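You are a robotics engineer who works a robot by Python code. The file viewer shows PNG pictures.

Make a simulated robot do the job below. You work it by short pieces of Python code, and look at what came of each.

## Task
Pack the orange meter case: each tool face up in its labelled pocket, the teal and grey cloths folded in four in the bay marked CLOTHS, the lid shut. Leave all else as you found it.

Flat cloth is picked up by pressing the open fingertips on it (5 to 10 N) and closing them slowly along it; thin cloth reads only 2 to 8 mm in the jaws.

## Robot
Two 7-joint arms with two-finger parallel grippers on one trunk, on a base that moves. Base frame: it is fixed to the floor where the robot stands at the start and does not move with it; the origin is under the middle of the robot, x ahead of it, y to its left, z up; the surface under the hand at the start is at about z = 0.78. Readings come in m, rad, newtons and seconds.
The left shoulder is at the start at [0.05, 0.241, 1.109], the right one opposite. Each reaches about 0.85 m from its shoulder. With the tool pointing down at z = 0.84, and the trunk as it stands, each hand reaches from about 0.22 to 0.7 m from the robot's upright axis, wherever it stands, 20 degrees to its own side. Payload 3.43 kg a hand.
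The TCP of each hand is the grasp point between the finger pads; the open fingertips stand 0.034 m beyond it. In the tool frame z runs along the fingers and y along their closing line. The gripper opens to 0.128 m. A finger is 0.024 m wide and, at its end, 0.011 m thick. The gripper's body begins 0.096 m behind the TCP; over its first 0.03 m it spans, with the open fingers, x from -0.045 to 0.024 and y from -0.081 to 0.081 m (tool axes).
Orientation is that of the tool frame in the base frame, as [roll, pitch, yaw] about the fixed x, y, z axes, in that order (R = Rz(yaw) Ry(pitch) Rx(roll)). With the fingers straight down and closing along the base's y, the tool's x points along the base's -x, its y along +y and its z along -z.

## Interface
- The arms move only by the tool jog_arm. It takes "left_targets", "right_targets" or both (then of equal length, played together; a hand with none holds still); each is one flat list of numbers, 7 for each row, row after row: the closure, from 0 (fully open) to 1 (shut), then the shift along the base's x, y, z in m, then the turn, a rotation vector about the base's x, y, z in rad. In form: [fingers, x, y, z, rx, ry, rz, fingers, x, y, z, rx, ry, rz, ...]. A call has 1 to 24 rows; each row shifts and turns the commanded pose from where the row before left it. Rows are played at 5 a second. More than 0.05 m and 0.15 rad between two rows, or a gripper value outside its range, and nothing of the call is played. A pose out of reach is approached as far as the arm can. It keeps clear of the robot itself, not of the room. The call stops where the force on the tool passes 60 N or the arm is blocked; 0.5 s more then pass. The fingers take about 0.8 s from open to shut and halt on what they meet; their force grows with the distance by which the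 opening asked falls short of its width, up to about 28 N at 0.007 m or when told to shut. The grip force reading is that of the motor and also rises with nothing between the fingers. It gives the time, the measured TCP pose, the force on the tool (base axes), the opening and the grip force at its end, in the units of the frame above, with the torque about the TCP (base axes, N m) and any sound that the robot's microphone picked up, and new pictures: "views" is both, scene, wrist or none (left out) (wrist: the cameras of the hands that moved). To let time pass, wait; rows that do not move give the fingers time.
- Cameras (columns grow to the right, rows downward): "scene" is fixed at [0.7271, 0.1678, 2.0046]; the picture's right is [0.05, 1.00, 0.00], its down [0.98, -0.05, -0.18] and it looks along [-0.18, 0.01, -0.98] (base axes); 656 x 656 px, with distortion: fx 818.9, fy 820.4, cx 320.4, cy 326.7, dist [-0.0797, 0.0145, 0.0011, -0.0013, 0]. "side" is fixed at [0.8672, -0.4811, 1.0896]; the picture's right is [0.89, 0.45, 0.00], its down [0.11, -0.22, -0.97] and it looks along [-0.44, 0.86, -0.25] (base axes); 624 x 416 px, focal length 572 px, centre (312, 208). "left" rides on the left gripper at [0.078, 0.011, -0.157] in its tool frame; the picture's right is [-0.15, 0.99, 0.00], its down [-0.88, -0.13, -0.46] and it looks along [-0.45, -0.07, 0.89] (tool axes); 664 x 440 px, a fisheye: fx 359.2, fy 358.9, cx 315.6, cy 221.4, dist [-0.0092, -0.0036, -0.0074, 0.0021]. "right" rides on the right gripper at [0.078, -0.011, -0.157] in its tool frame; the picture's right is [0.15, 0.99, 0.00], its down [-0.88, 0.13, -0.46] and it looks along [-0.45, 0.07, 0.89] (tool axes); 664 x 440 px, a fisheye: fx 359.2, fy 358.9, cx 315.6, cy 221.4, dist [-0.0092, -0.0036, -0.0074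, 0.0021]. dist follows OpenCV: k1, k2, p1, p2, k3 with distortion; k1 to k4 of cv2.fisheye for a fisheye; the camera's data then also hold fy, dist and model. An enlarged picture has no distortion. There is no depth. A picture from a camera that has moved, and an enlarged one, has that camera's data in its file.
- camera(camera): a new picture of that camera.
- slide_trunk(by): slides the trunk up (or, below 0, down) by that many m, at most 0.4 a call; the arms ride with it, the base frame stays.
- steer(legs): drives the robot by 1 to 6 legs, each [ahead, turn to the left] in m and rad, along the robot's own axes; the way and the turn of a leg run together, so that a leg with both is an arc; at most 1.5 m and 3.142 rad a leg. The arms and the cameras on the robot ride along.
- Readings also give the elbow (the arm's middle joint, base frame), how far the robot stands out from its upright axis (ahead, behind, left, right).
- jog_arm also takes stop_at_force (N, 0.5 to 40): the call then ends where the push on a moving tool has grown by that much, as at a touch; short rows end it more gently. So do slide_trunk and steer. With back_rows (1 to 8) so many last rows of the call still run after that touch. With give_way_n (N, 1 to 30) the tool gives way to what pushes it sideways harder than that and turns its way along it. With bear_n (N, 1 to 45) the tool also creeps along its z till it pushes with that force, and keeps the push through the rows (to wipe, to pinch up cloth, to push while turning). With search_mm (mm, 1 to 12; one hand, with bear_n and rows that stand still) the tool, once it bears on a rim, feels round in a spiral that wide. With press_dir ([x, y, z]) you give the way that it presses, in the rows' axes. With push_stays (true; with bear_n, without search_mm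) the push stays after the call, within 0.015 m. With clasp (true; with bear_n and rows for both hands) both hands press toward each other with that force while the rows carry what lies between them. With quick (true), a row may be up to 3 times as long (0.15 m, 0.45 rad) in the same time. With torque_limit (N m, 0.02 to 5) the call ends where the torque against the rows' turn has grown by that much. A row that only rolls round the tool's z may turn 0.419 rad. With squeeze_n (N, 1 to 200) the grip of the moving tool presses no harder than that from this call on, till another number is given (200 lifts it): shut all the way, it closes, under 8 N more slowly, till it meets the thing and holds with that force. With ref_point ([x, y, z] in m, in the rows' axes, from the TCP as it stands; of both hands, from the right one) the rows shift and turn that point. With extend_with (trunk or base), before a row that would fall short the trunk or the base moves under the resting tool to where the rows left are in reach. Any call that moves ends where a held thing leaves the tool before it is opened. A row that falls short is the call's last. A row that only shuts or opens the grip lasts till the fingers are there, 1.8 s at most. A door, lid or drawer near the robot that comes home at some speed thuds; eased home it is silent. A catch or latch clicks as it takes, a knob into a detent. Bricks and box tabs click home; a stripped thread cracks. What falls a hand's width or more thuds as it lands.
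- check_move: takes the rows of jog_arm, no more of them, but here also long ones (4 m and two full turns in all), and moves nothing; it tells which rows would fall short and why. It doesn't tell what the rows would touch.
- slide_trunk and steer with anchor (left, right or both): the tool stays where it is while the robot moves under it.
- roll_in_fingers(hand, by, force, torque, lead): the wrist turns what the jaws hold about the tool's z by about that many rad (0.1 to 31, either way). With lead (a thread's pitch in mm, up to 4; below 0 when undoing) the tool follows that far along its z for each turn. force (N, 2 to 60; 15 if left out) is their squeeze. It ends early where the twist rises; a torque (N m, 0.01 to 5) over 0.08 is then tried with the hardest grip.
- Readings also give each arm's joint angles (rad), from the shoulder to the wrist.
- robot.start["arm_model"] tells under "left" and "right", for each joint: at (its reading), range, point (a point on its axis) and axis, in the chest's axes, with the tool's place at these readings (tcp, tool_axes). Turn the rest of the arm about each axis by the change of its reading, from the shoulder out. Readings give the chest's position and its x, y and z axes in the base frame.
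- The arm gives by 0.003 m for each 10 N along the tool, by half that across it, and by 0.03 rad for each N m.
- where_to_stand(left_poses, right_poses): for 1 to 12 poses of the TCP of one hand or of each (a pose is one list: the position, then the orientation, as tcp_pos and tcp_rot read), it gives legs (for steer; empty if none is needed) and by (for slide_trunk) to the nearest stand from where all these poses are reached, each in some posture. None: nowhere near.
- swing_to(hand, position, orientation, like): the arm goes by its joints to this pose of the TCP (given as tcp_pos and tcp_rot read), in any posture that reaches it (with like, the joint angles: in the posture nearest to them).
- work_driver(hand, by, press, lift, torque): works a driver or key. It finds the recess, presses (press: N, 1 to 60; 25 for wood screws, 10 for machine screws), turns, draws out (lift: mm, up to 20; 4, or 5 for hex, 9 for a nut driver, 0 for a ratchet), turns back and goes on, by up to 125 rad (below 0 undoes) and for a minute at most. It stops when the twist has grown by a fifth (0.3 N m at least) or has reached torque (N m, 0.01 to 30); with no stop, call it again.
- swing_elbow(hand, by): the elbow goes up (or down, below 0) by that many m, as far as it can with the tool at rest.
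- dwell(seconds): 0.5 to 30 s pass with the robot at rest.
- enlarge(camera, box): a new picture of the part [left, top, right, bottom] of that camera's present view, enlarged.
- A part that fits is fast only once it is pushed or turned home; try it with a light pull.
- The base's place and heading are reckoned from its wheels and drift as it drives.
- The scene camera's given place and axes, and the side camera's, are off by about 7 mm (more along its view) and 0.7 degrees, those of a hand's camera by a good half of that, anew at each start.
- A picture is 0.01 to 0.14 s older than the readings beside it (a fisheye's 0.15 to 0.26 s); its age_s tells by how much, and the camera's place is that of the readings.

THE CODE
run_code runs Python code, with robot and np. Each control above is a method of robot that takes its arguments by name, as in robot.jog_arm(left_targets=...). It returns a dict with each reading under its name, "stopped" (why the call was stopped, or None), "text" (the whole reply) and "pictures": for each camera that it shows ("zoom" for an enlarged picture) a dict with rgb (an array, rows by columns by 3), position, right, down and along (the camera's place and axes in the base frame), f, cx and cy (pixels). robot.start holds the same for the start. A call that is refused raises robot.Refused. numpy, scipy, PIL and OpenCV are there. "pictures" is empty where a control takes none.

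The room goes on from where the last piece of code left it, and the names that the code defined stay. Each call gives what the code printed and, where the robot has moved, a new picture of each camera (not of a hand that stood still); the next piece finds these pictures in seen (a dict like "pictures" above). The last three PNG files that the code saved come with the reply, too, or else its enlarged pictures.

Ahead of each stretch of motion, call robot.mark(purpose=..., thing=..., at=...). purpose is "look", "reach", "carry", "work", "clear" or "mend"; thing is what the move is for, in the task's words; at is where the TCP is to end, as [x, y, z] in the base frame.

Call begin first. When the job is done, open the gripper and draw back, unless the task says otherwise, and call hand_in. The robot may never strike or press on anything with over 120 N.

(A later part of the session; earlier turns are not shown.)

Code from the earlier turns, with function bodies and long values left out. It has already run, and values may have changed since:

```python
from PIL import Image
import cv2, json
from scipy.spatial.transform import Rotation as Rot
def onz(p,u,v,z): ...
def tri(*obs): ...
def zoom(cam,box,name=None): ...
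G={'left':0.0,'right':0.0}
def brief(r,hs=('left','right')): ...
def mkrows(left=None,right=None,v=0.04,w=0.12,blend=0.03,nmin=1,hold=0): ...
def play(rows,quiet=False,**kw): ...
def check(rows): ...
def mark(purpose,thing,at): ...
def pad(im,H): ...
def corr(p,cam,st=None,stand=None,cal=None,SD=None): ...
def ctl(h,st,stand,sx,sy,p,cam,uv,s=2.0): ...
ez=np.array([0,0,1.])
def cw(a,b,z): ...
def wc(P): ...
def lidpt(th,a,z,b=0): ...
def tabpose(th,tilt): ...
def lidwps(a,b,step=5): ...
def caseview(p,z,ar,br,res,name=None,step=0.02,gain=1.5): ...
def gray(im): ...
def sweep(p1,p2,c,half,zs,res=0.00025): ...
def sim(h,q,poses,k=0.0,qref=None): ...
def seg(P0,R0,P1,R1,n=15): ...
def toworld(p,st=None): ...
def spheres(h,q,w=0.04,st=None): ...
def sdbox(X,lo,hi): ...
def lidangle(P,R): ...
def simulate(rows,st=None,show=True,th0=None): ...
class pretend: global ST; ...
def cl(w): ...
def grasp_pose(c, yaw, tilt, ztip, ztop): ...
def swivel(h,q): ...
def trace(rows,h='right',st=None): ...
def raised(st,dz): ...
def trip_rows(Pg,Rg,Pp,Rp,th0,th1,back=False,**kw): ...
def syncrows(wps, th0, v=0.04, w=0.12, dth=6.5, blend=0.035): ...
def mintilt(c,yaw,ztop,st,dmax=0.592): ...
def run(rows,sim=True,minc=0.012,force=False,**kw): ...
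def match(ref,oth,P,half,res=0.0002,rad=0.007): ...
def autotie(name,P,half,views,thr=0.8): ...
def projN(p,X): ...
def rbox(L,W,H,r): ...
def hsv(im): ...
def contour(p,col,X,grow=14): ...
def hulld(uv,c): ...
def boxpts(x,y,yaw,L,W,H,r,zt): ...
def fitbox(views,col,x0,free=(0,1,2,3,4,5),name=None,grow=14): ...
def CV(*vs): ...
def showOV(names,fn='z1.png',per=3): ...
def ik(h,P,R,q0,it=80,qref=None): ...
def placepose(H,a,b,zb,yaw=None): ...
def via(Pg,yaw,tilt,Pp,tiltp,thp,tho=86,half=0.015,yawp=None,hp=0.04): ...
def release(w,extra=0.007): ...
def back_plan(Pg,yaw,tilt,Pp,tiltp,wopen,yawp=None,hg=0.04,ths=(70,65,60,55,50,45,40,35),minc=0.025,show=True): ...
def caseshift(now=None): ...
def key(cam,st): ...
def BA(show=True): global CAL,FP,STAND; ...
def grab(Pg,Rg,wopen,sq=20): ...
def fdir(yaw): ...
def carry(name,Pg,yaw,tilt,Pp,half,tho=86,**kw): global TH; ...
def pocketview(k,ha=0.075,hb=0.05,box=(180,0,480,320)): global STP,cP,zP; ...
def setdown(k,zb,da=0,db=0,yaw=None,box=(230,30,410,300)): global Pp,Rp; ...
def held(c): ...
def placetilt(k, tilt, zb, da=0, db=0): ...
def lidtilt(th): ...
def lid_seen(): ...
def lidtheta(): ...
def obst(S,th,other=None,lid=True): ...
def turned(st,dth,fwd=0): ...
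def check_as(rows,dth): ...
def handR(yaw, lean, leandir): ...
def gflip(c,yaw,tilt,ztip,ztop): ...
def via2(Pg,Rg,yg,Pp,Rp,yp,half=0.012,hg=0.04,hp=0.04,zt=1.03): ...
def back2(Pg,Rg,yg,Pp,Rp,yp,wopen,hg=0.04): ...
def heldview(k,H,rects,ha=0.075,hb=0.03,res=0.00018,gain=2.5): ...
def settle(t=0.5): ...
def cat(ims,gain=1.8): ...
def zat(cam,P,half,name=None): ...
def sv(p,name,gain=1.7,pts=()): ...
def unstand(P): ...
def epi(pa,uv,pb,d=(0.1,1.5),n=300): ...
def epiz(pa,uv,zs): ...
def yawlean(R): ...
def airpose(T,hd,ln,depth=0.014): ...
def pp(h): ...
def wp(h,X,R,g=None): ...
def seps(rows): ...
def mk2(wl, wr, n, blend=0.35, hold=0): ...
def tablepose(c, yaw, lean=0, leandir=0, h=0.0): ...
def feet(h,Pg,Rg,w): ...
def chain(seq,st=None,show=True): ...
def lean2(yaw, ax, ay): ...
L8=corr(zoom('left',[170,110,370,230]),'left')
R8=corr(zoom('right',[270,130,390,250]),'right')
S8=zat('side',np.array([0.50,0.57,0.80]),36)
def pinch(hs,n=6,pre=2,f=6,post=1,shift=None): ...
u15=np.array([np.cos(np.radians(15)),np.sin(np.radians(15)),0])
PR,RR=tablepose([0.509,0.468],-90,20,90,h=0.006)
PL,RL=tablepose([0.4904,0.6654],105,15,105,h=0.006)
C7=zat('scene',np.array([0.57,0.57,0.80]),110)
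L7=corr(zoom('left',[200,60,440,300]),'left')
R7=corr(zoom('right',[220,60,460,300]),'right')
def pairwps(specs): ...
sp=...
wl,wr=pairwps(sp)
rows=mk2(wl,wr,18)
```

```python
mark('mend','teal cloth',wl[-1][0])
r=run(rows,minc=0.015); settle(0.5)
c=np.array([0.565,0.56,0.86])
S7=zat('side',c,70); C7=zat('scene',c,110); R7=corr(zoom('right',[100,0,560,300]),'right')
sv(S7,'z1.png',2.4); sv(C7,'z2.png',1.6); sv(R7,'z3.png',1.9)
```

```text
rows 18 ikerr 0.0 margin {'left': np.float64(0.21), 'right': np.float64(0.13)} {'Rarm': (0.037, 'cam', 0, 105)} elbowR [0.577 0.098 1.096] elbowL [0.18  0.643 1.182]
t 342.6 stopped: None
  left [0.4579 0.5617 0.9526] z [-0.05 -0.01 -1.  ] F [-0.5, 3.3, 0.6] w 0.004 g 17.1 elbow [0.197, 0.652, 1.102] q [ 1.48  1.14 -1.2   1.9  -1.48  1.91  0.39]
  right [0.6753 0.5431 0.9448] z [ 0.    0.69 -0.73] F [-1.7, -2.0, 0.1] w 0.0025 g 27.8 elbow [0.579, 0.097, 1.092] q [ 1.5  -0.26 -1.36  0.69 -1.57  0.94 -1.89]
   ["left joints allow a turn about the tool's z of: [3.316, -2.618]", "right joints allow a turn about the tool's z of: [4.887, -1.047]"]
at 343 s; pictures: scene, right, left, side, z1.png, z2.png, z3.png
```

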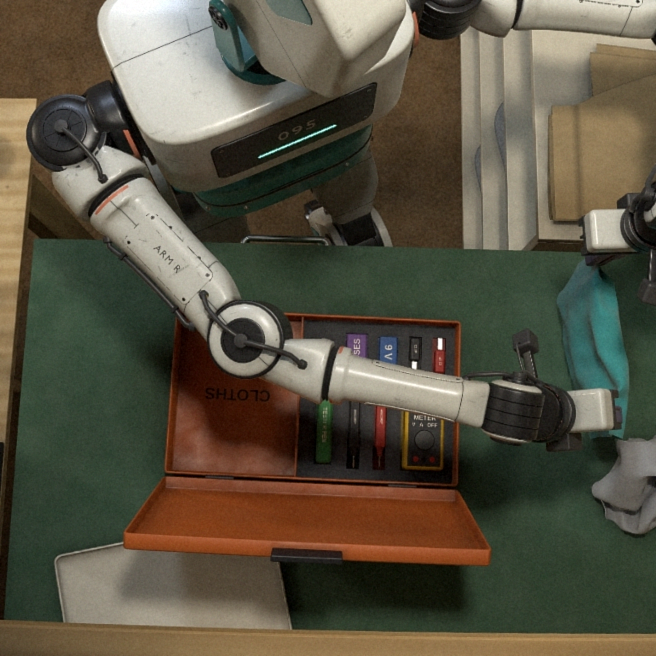

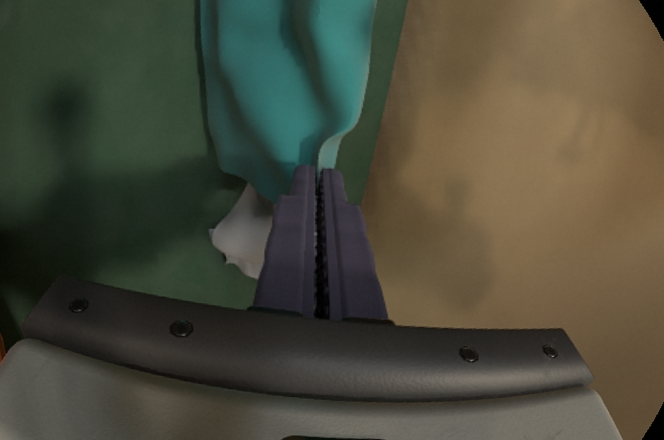

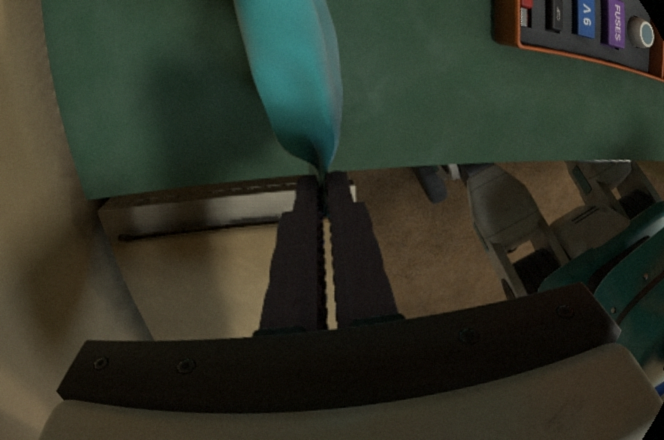

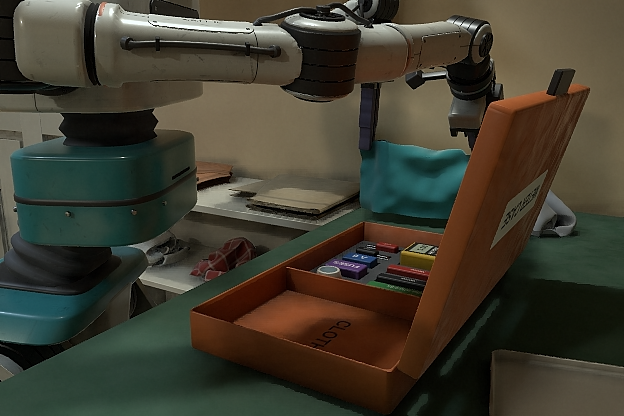

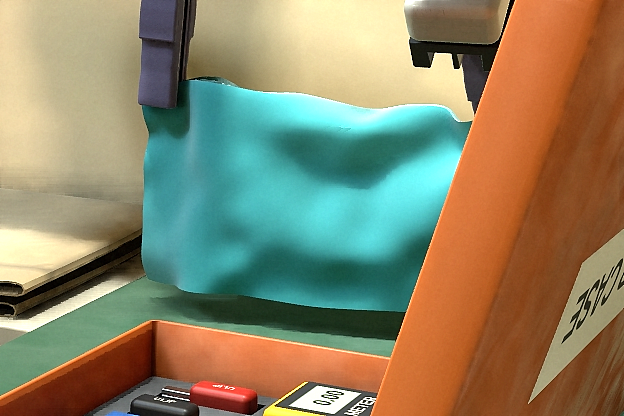

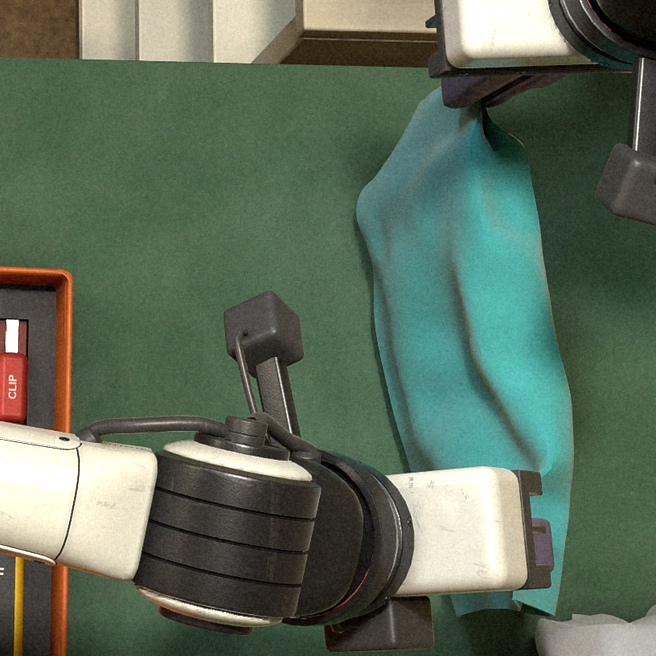

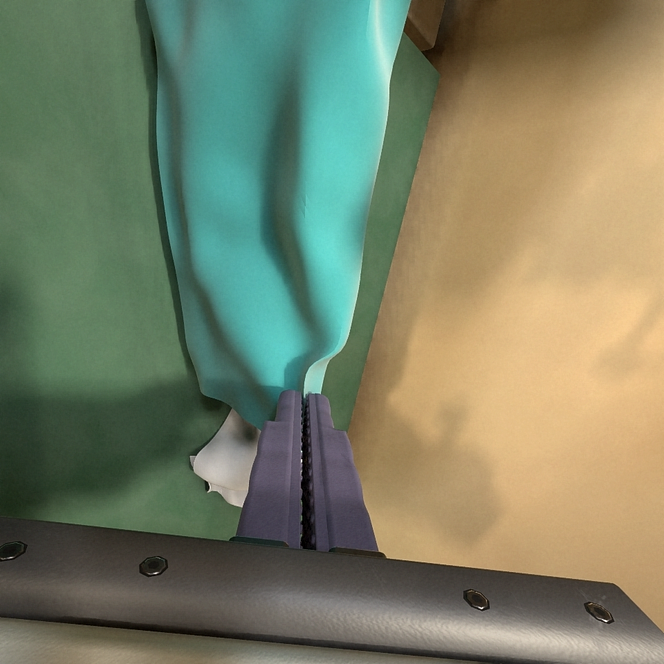

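```python
sp=[([0.567,0.54,0.908],180,0.228,lean2(180,-3,4),handR(0,41,90)),
    ([0.567,0.505,0.888],180,0.229,lean2(180,-3,9),handR(0,36,90)),
    ([0.567,0.459,0.843],180,0.229,lean2(180,-3,14),handR(0,30,90)),
    ([0.567,0.432,0.799],180,0.229,lean2(180,-3,17),handR(0,27,90))]
wl,wr=pairwps(sp); rows=mk2(wl,wr,11); print(seps(rows))
for h in rows: rows[h]=np.vstack([rows[h],[[cl(0.012)]+[0]*6],[[cl(0.022),0,0,0.002,0,0,0]],[[cl(0.022),0,-0.004,0.014,0,0,0]],[[cl(0.022),0,-0.003,0.022,0,0,0]],[[cl(0.022),0,0,0.014,0,0,0]]])
r=run(rows,minc=0.015); settle(0.5)
c=np.array([0.567,0.49,0.79])
C7=zat('scene',c,110); R7=corr(zoom('right',[150,0,560,300]),'right'); L7=corr(zoom('left',[60,0,480,300]),'left')
sv(C7,'z1.png',1.6); sv(R7,'z2.png',1.9); sv(L7,'z3.png',2.2)
```

```text
[0.222 0.227 0.228 0.229 0.229 0.229 0.229 0.229 0.229 0.229 0.229]
rows 16 ikerr 0.0 margin {'left': np.float64(0.16), 'right': np.float64(0.15)} {'Rlid': (0.056, 'body', 11, 105), 'Rarm': (0.015, 'cam', 10, 105)} elbowR [0.63  0.013 1.085] elbowL [0.318 0.608 1.157]
t 347.5 stopped: None
  left [0.4539 0.4165 0.8757] z [-0.05  0.29 -0.95] F [1.9, 0.8, 1.9] w 0.022 g 0.0 elbow [0.322, 0.61, 1.129] q [ 1.66  0.71 -1.7   2.24 -1.64  1.77  1.13]
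  right [0.6812 0.4132 0.8741] z [ 0.    0.45 -0.89] F [-0.8, 1.1, -1.8] w 0.0225 g 0.1 elbow [0.63, 0.01, 1.081] q [ 1.47  0.07 -1.5   1.16 -1.64  1.12 -1.69]
   ["left joints allow a turn about the tool's z of: [4.014, -1.92]", "right joints allow a turn about the tool's z of: [4.712, -1.222]"]
at 348 s; pictures: scene, right, left, side, z1.png, z2.png, z3.png
```

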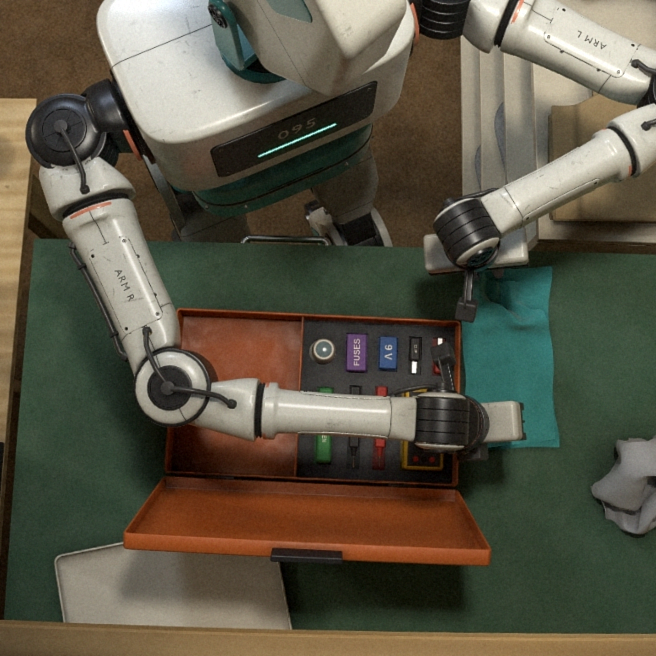

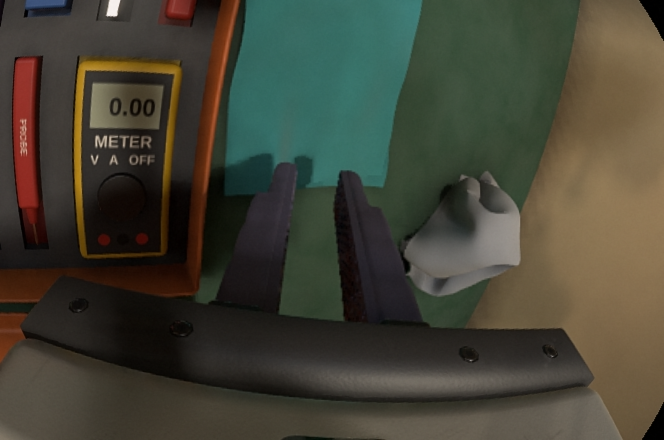

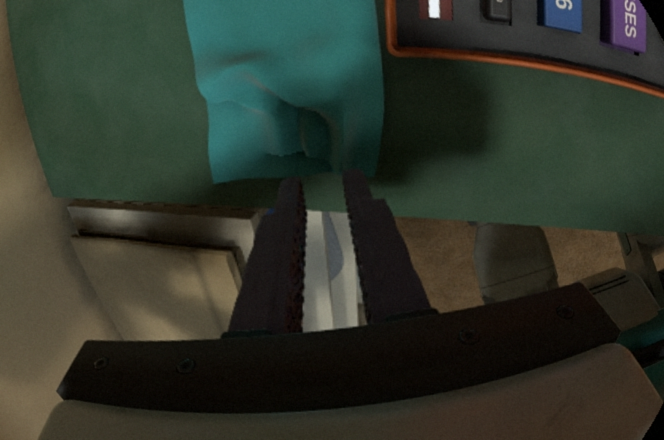

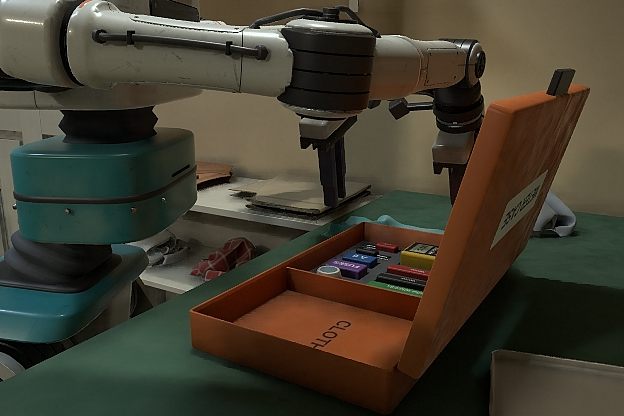

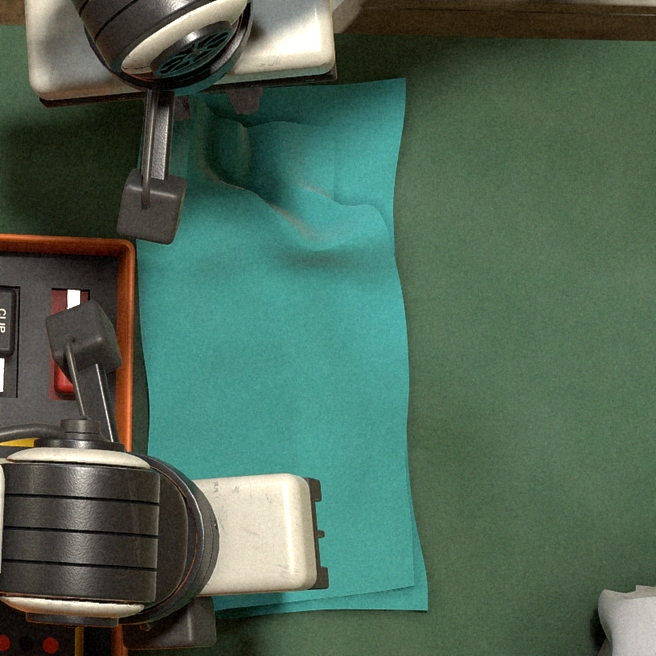

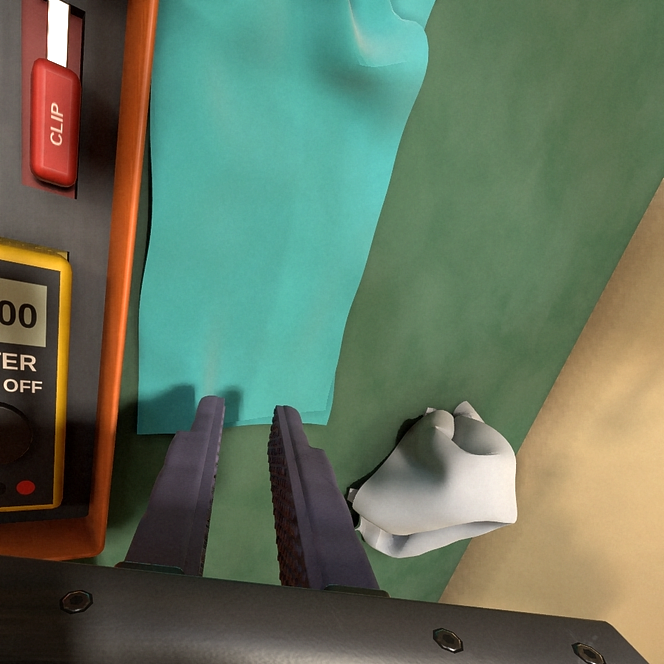

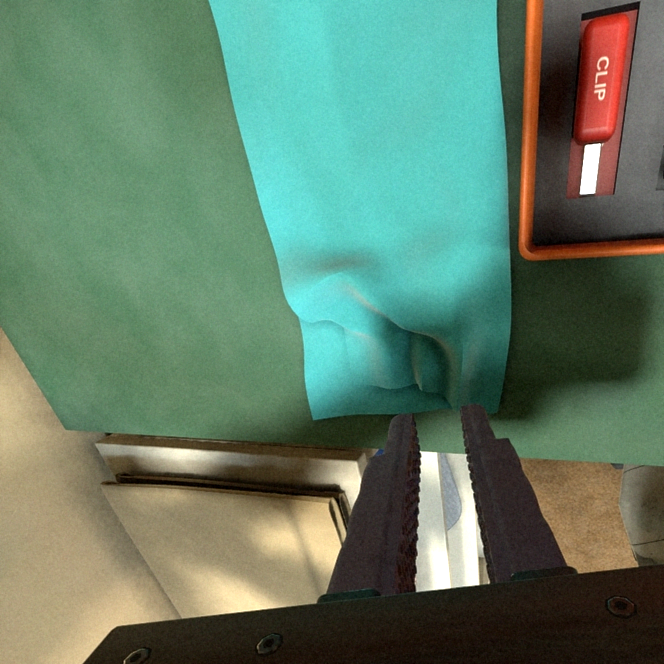

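```python
C8=zat('scene',(0.62,0.56,0.783),150); sv(C8,'z1.png',1.5)
R8=corr(robot.camera(camera='right')['pictures']['right'],'right'); L8=corr(robot.camera(camera='left')['pictures']['left'],'left')
sv(R8,'z2.png',1.5); sv(L8,'z3.png',1.5)
print(C8['rgb'].shape, R8['position'], L8['position'])
```

```text
(656, 656, 3) [0.6069 0.334  1.0057] [0.5379 0.3645 1.0171]
at 348 s; pictures: z1.png, z2.png, z3.png
```

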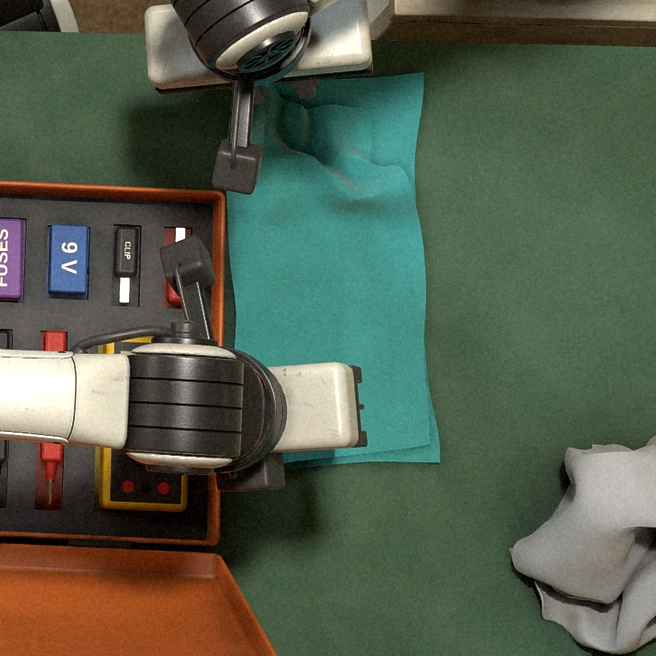

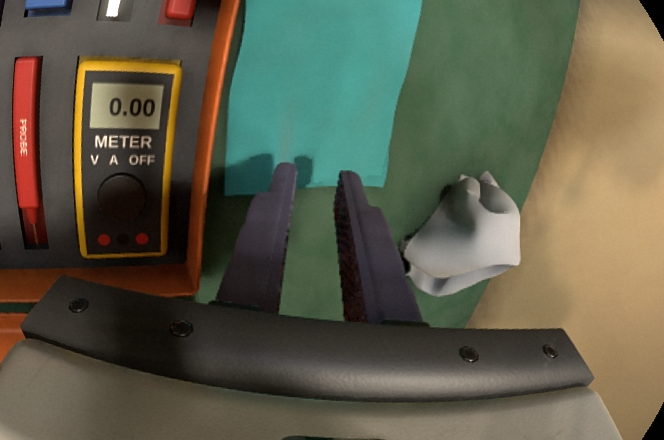

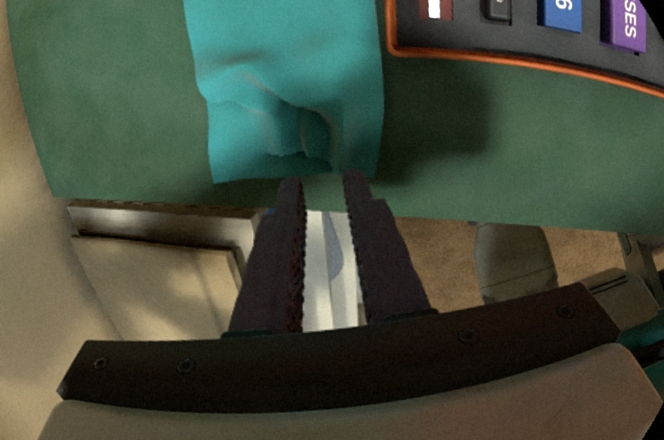

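```python
Z1=zat('left',(0.47,0.49,0.783),105); sv(Z1,'z1.png',1.9)
Z2=zat('scene',(0.49,0.49,0.783),62); sv(Z2,'z2.png',1.7)
Z3=zat('side',(0.5,0.5,0.79),80); sv(Z3,'z3.png',1.5)
for uv in [(423,73),(416,200),(426,270),(428,350),(440,462),(430,444),(287,463),(229,245),(235,340)]:
    print(uv,onz(C8,*uv,0.783).round(4))
```

```text
(423, 73) [0.4343 0.5447 0.783 ]
(416, 200) [0.5269 0.5314 0.783 ]
(426, 270) [0.5774 0.534  0.783 ]
(428, 350) [0.634  0.5303 0.783 ]
(440, 462) [0.7119 0.5317 0.783 ]
(430, 444) [0.6993 0.5259 0.783 ]
(287, 463) [0.7084 0.4252 0.783 ]
(229, 245) [0.5541 0.3957 0.783 ]
(235, 340) [0.6216 0.3951 0.783 ]
at 348 s; pictures: z1.png, z2.png, z3.png
```

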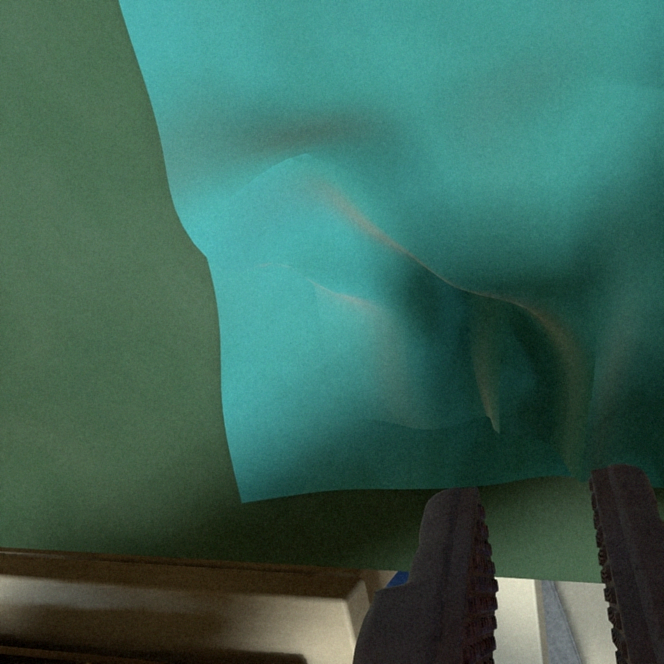

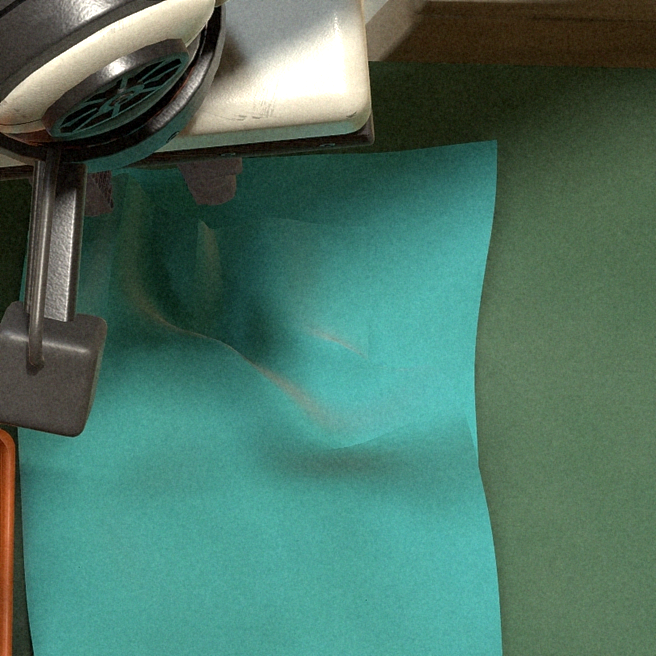

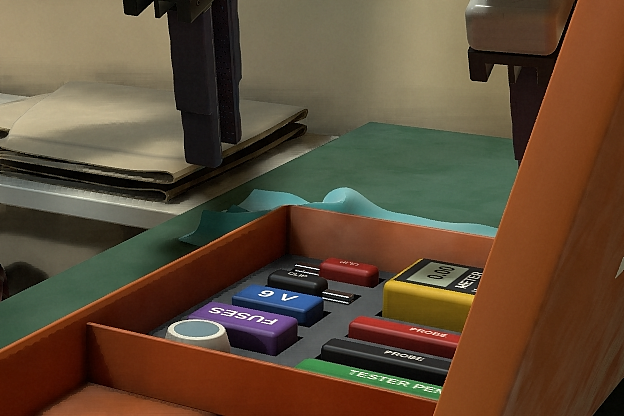

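```python
def enh(p,name,box=None,s=1.2,k=5.0,scale=1):
    im=p['rgb'].astype(np.float32)
    if box: im=im[box[1]:box[3],box[0]:box[2]]
    g=np.log(im[...,1]+im[...,2]+4); g=cv2.GaussianBlur(g,(0,0),s); bl=cv2.GaussianBlur(g,(0,0),18)
    o=np.clip(128+255*k*(g-bl),0,255).astype(np.uint8)
    if scale!=1: o=cv2.resize(o,None,fx=scale,fy=scale,interpolation=cv2.INTER_CUBIC)
    Image.fromarray(o).save(name)
def avgz(cam,P,half,n=6):
    ps=[zat(cam,P,half) for i in range(n)]; q=dict(ps[0]); q['rgb']=np.mean([p['rgb'].astype(np.float32) for p in ps],0); return q
Z1=avgz('left',(0.47,0.475,0.783),75); Z2=avgz('scene',(0.485,0.485,0.783),52)
enh(Z1,'z1.png',k=3.5,s=0.9); enh(Z2,'z2.png',k=4,s=0.9)
Z3=avgz('side',(0.47,0.48,0.79),52,2); sv(Z3,'z3.png',1.5)
```

```text
at 348 s; pictures: z1.png, z2.png, z3.png
```

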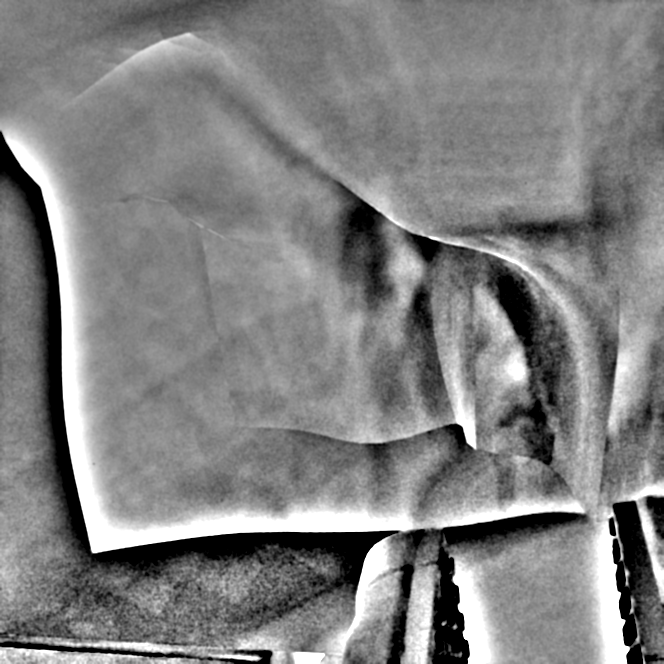

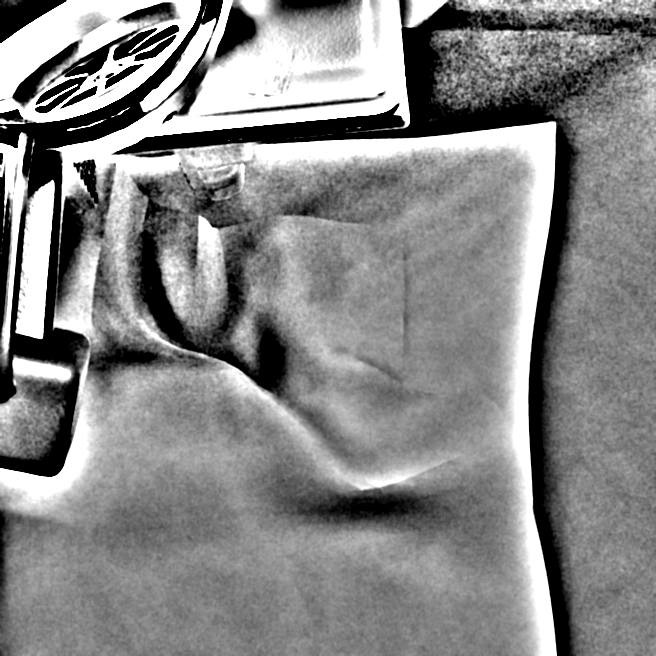

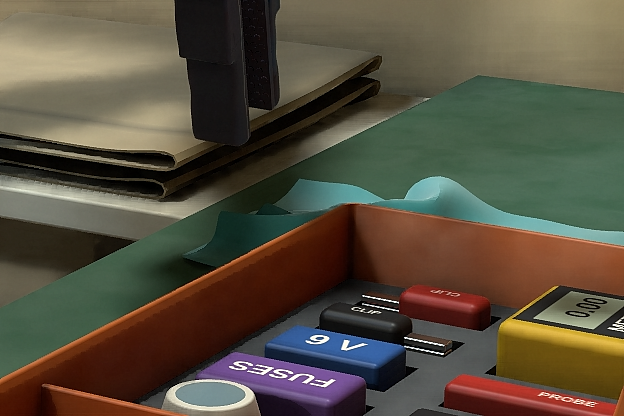

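```python
Zr=avgz('right',(0.60,0.45,0.783),110,2); sv(Zr,'z1.png',1.7,[(x,y,0.784) for x in (0.57,0.6,0.63) for y in (0.39,0.40,0.41,0.53)]+[cw(a,0.21,0.825) for a in (-0.08,-0.05,0)])
print(cw(-0.075,0.21,0.825))
Rr=handR(-90,18,90); Rl=handR(90,22,-90)
cr=(0.570,0.412); cL=(0.570,0.527)
Pr,_=tablepose(cr,-90,18,90,0.004); Pl,_=tablepose(cL,90,22,-90,0.0)
print(Pr,Pl)
A=([((0.50,0.53,0.89),lean2(150,0,-5),cl(0.035)),(Pl+[0,0.035,0.06],Rl,cl(0.05))],[((0.66,0.41,0.88),handR(-20,25,90),cl(0.03)),(Pr+[0,0.0,0.06],Rr,cl(0.045))])
B=(None,[(Pr,Rr)])
Cc=(None,[(Pr+[0,0.01,0.05],Rr,1)])
D=([(Pl,Rl)],None)
st=chain([A,B,Cc,D])
print(np.round(st['left_joint angles'],2),np.round(st['right_joint angles'],2))
Rrb=handR(-95,3,85); Rlb=handR(85,36,-95)
specs=[((0.57,0.47,0.93),90,0.111,Rl,Rr),((0.57,0.45,0.99),90,0.111,Rl,Rr),((0.60,0.25,1.0),88,0.111,handR(88,28,-92),handR(-92,12,88)),(cw(0.04,-0.125,0.99),85,0.111,Rlb,Rrb),(cw(0.04,-0.125,0.92),85,0.111,Rlb,Rrb),(cw(-0.09,-0.125,0.80),85,0.111,Rlb,Rrb)]
for s in specs:
    st=chain([pairwps([s])],st); print('   ',np.round(st['left_joint angles'],2),np.round(st['right_joint angles'],2))
```

```text
[0.5674 0.3835 0.825 ]
[0.57   0.403  0.8212] [0.57   0.5382 0.8171]
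rows 16 ikerr 0.0 margin {'left': np.float64(0.29), 'right': np.float64(0.38)} {'Rarm': (0.014, 'cam', 0, 105)} elbowR [0.619 0.037 1.092] elbowL [0.272 0.634 1.106]
rows 2 ikerr 0.0 margin {'right': np.float64(0.37)} {} elbowR [0.616 0.037 1.062] elbowL [0.272 0.634 1.106]
rows 2 ikerr 0.0 margin {'right': np.float64(0.34)} {} elbowR [0.614 0.046 1.087] elbowL [0.272 0.634 1.106]
rows 2 ikerr 0.0 margin {'left': np.float64(0.53)} {'Rarm': (0.048, 'cam', 1, 105)} elbowR [0.614 0.046 1.087] elbowL [0.274 0.632 1.084]
[ 1.45  0.88 -1.62  1.33 -1.22  1.4  -1.56] [ 1.49 -0.06 -1.52  1.34 -1.73  1.3   0.22]
rows 5 ikerr 0.0 margin {'left': np.float64(0.35), 'right': np.float64(0.35)} {'Rarm': (0.037, 'cam', 3, 105)} elbowR [0.616 0.044 1.13 ] elbowL [0.272 0.633 1.135]
    [ 1.68  0.89 -1.55  1.35 -1.14  1.65 -1.44] [ 1.62 -0.05 -1.41  1.35 -1.62  1.43  0.22]
rows 2 ikerr 0.0 margin {'left': np.float64(0.28), 'right': np.float64(0.37)} {'Rarm': (0.037, 'cam', 0, 105)} elbowR [0.618 0.031 1.161] elbowL [0.278 0.627 1.166]
    [ 1.82  0.85 -1.57  1.35 -1.06  1.72 -1.36] [ 1.72 -0.01 -1.33  1.38 -1.54  1.52  0.23]
rows 7 ikerr 0.0 margin {'left': np.float64(0.32), 'right': np.float64(0.34)} {'Rarm': (0.037, 'cam', 0, 105)} elbowR [ 0.647 -0.138  1.164] elbowL [0.35  0.581 1.183]
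    [ 1.84  0.57 -1.58  1.53 -0.94  1.45 -1.01] [ 1.74  0.55 -1.29  1.92 -1.35  1.66  0.27]
rows 7 ikerr 0.0 margin {'left': np.float64(0.44), 'right': np.float64(0.26)} {'Rfan': (0.043, 'elbow', 6, 105), 'Rarm': (0.035, 'cam', 6, 105)} elbowR [ 0.57  -0.306  1.176] elbowL [0.448 0.45  1.17 ]
    [ 1.76  0.04 -1.55  1.2  -0.91  1.26 -0.92] [ 2.03  1.13 -1.61  2.07 -1.21  1.75 -0.12]
rows 2 ikerr 0.0 margin {'left': np.float64(0.45), 'right': np.float64(0.34)} {'Rfan': (0.027, 'elbow', 1, 105), 'Rarm': (0.035, 'cam', 1, 105)} elbowR [ 0.567 -0.314  1.157] elbowL [0.451 0.456 1.135]
    [ 1.65  0.05 -1.62  1.25 -0.98  1.16 -0.96] [ 1.93  1.18 -1.73  2.16 -1.35  1.59 -0.12]
rows 6 ikerr 0.0395 margin {'left': np.float64(0.49), 'right': np.float64(0.0)} {'Rfan': (0.015, 'elbow', 2, 105), 'Rbox': (0.034, 'elbow', 5, 105), 'Rarm': (0.035, 'cam', 3, 105)} elbowR [ 0.58  -0.305  1.119] elbowL [0.417 0.522 1.098]
    [ 1.55  0.29 -1.87  1.84 -1.27  0.75 -0.69] [ 1.67  1.14 -1.94  2.51 -1.8   1.35  0.37]
at 348 s; pictures: z1.png
```

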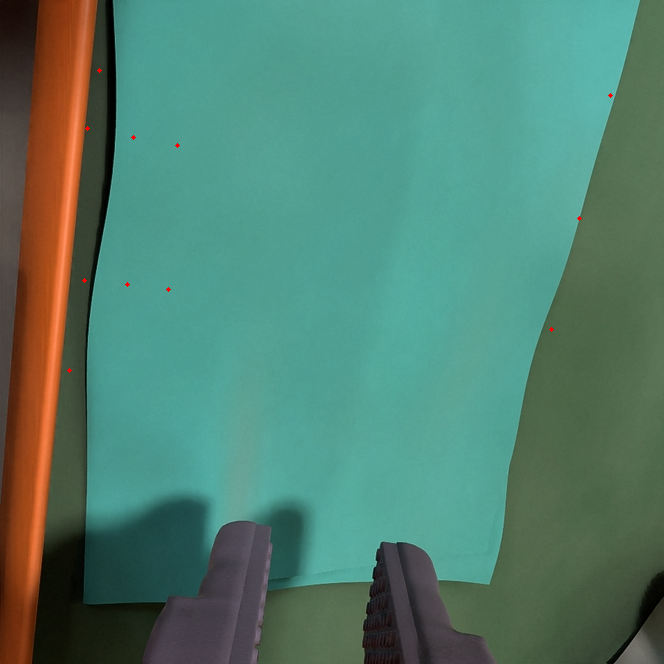

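```python
print(onz(L8,376,177,0.784).round(4),onz(L8,215,183,0.783).round(4),onz(R8,224,195,0.784).round(4),onz(R8,383,186,0.783).round(4),onz(Zr,85,603,0.784).round(4),onz(Zr,490,583,0.783).round(4),onz(Zr,487,555,0.785).round(4),onz(Zr,114,0,0.787).round(4))
def bayR(al,ar,tr):
    # left/right lean across the bay (toward -b / +b), tr: fingers swung toward +a
    Rz=Rot.from_euler('z',-4.88,degrees=True).as_matrix(); Ry=Rot.from_euler('y',-tr,degrees=True).as_matrix()
    return Rz@Ry@handR(90,al,-90), Rz@Ry@handR(-90,ar,90)
st0=chain([A,B,Cc,D],show=False)
for al,ar,bc in((38,0,-0.122),(42,-4,-0.125)):
    st=st0
    specs=[((0.57,0.47,0.93),90,0.111,Rl,Rr),((0.57,0.45,0.99),90,0.111,Rl,Rr),((0.60,0.25,1.0),88,0.111,handR(88,28,-92),handR(-92,12,88)),(cw(0.05,bc,0.99),85,0.111,*bayR(al,ar,10)),(cw(0.095,bc,0.92),85,0.111,*bayR(al,ar,18)),(cw(0.035,bc,0.885),85,0.111,*bayR(al,ar,12)),(cw(-0.03,bc,0.805),85,0.111,*bayR(al,ar,3))]
    for i,s in enumerate(specs):
        st=chain([pairwps([s])],st,show=i>2)
    print('   ',np.round(st['left_joint angles'],2),np.round(st['right_joint angles'],2))
```

```text
[0.435  0.4055 0.784 ] [0.4342 0.5425 0.783 ] [0.7108 0.3918 0.784 ] [0.712  0.5309 0.783 ] [0.711  0.3924 0.784 ] [0.7132 0.5319 0.783 ] [0.7019 0.5259 0.785 ] [0.577 0.394 0.787]
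rows 7 ikerr 0.0 margin {'left': np.float64(0.54), 'right': np.float64(0.27)} {'Rfan': (0.057, 'elbow', 6, 105), 'Rarm': (0.032, 'cam', 6, 105)} elbowR [ 0.572 -0.298  1.191] elbowL [0.437 0.478 1.165]
rows 3 ikerr 0.0 margin {'left': np.float64(0.5), 'right': np.float64(0.28)} {'Rlid': (0.028, 'finger', 2, 105), 'Rfan': (0.043, 'elbow', 2, 105), 'Rarm': (0.032, 'cam', 2, 105), 'Llid': (0.028, 'finger', 2, 105)} elbowR [ 0.574 -0.303  1.169] elbowL [0.446 0.47  1.123]
rows 2 ikerr 0.0 margin {'left': np.float64(0.55), 'right': np.float64(0.15)} {'Rlid': (0.052, 'finger', 0, 105), 'Rfan': (0.04, 'elbow', 1, 105), 'Rarm': (0.032, 'cam', 1, 105), 'Llid': (0.051, 'finger', 0, 105)} elbowR [ 0.576 -0.304  1.16 ] elbowL [0.433 0.496 1.116]
rows 3 ikerr 0.0 margin {'left': np.float64(0.62), 'right': np.float64(0.08)} {'Rfan': (0.04, 'elbow', 0, 105), 'Rbox': (0.043, 'elbow', 2, 105), 'Rarm': (0.032, 'cam', 2, 105)} elbowR [ 0.587 -0.294  1.132] elbowL [0.424 0.508 1.081]
    [ 1.49  0.24 -1.79  1.63 -1.2   0.81 -0.88] [ 1.76  1.1  -1.97  2.43 -1.74  1.37  0.24]
rows 7 ikerr 0.0 margin {'left': np.float64(0.56), 'right': np.float64(0.26)} {'Rarm': (0.032, 'cam', 6, 105)} elbowR [ 0.575 -0.286  1.209] elbowL [0.436 0.485 1.152]
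rows 3 ikerr 0.0 margin {'left': np.float64(0.52), 'right': np.float64(0.3)} {'Rlid': (0.028, 'finger', 2, 105), 'Rarm': (0.032, 'cam', 0, 105), 'Llid': (0.028, 'finger', 2, 105)} elbowR [ 0.581 -0.288  1.189] elbowL [0.444 0.474 1.109]
rows 2 ikerr 0.0 margin {'left': np.float64(0.57), 'right': np.float64(0.18)} {'Rlid': (0.052, 'finger', 0, 105), 'Rarm': (0.032, 'cam', 0, 105), 'Llid': (0.051, 'finger', 0, 105)} elbowR [ 0.585 -0.287  1.18 ] elbowL [0.43  0.502 1.101]
rows 3 ikerr 0.0 margin {'left': np.float64(0.64), 'right': np.float64(0.11)} {'Rbox': (0.059, 'elbow', 2, 105), 'Rarm': (0.032, 'cam', 0, 105)} elbowR [ 0.6   -0.273  1.15 ] elbowL [0.418 0.515 1.066]
    [ 1.43  0.27 -1.76  1.62 -1.16  0.8  -0.96] [ 1.84  1.01 -2.06  2.4  -1.7   1.37  0.28]
at 348 s; pictures: none, as the robot has not moved
```

```python
Rr=handR(-92,16,88); Rl=handR(88,22,-92)
cr=(0.573,0.4145); cL=(0.574,0.527)
Pr,_=tablepose(cr,-92,16,88,0.0); Pl,_=tablepose(cL,88,22,-92,0.0)
mark('reach','teal cloth',Pr)
rows=mkrows(left=[((0.49,0.52,0.89),lean2(155,0,-2),cl(0.035)),(Pl+[0,0.03,0.06],Rl,cl(0.05))],right=[((0.665,0.41,0.88),handR(-18,25,90),cl(0.03)),(Pr+[0,0.0,0.055],Rr,cl(0.045))])
r=run(rows,minc=0.01); 
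R9=corr(robot.camera(camera='right')['pictures']['right'],'right')
Zr=zat('right',(0.573,0.41,0.79),110); sv(Zr,'z1.png',1.8,[(x,y,0.784) for x in (0.545,0.573,0.6) for y in (0.402,)]+[cw(a,0.21,0.825) for a in (-0.11,-0.07,-0.03)])
```

```text
rows 17 ikerr 0.0 margin {'left': np.float64(0.29), 'right': np.float64(0.34)} {'Rarm': (0.015, 'cam', 0, 105)} elbowR [0.613 0.047 1.091] elbowL [0.279 0.631 1.107]
t 351.7 stopped: None
  left [0.5746 0.5687 0.8771] z [-0.01 -0.38 -0.92] F [-0.3, 0.5, 0.4] w 0.05 g 0.1 elbow [0.278, 0.632, 1.096] q [ 1.53  0.87 -1.53  1.23 -1.21  1.59 -1.62]
  right [0.573  0.4072 0.8724] z [ 0.01  0.28 -0.96] F [0.3, -0.6, -1.4] w 0.0445 g 0.0 elbow [0.615, 0.045, 1.087] q [ 1.51 -0.05 -1.52  1.35 -1.71  1.35  0.25]
   ["left joints allow a turn about the tool's z of: [1.396, -4.712]", "right joints allow a turn about the tool's z of: [2.793, -3.142]"]
at 352 s; pictures: scene, right, left, side, z1.png
```

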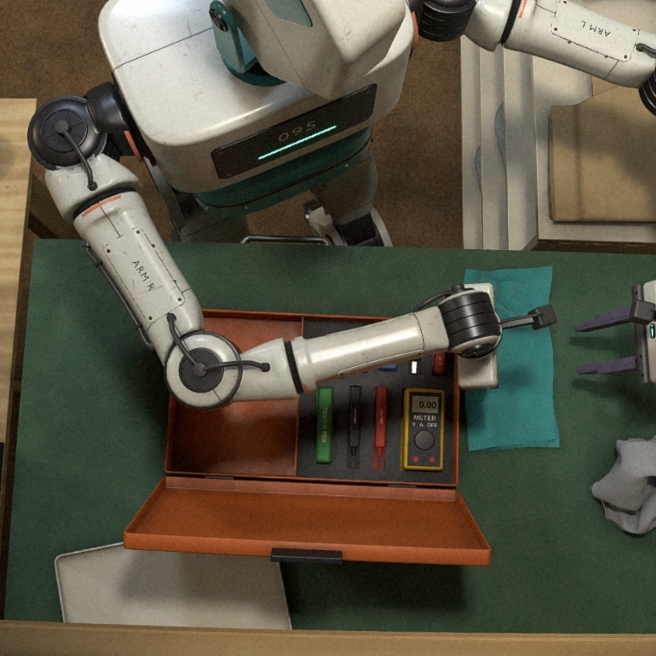

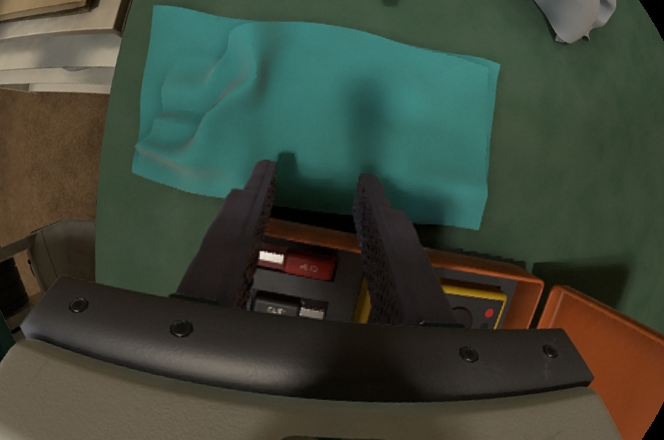

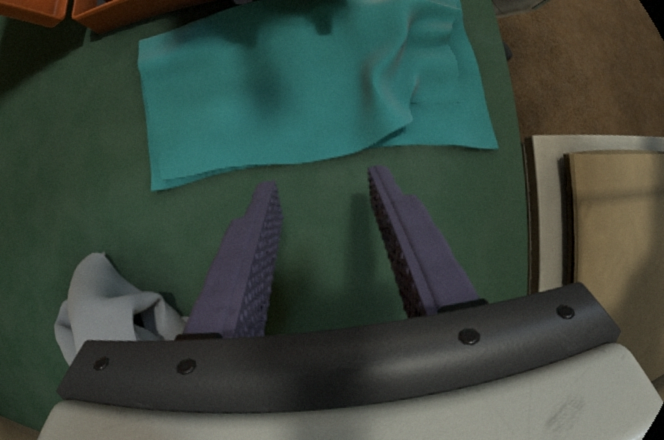

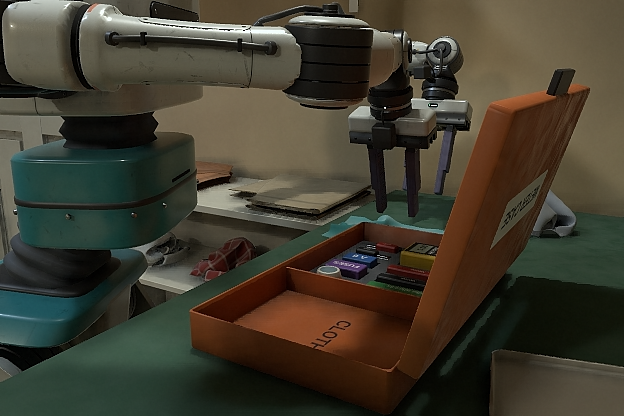

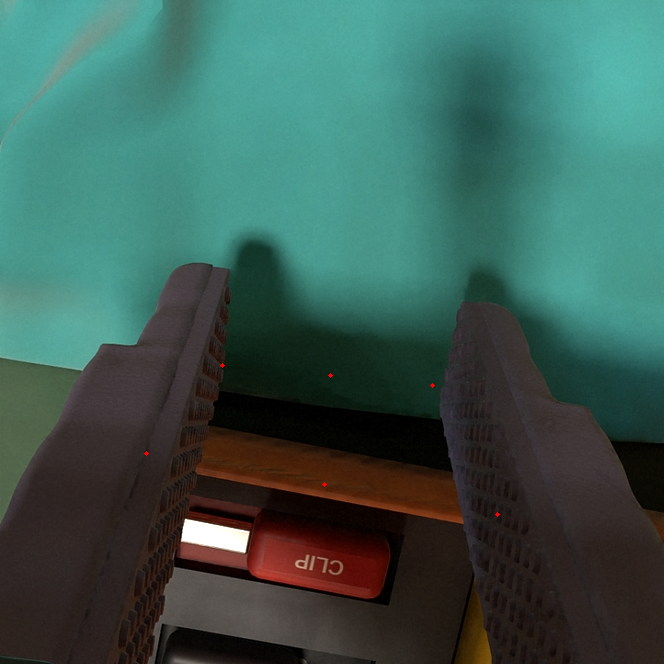

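```python
rows=mkrows(right=[(Pr+[0,-0.0005,0.0055],Rr)],v=0.025)
r=play(rows,stop_at_force=8)
mark('work','teal cloth',Pr)
if not r['stopped']:
    r=pinch('right',n=6,pre=2,f=6)
Zl=zat('left',(0.573,0.50,0.79),130); sv(Zl,'z1.png',2.0)
Zr=zat('right',(0.573,0.45,0.79),130); sv(Zr,'z2.png',1.8)
```

```text
t 354.0 stopped: None
  right [0.5725 0.4055 0.8225] z [ 0.01  0.27 -0.96] F [-0.3, -0.6, 1.5] w 0.0445 g 0.1 elbow [0.613, 0.043, 1.062] q [ 1.44 -0.05 -1.58  1.34 -1.77  1.27  0.25]
   ["right joints allow a turn about the tool's z of: [2.793, -3.142]"]
t 357.9 stopped: None
  right [0.5722 0.4078 0.818 ] z [ 0.01  0.28 -0.96] F [-1.8, -2.3, 7.2] w 0.0043 g 28.1 elbow [0.612, 0.044, 1.059] q [ 1.43 -0.06 -1.58  1.33 -1.78  1.25  0.25]
   ["right joints allow a turn about the tool's z of: [2.793, -3.142]"]
at 358 s; pictures: scene, right, side, z1.png, z2.png
```

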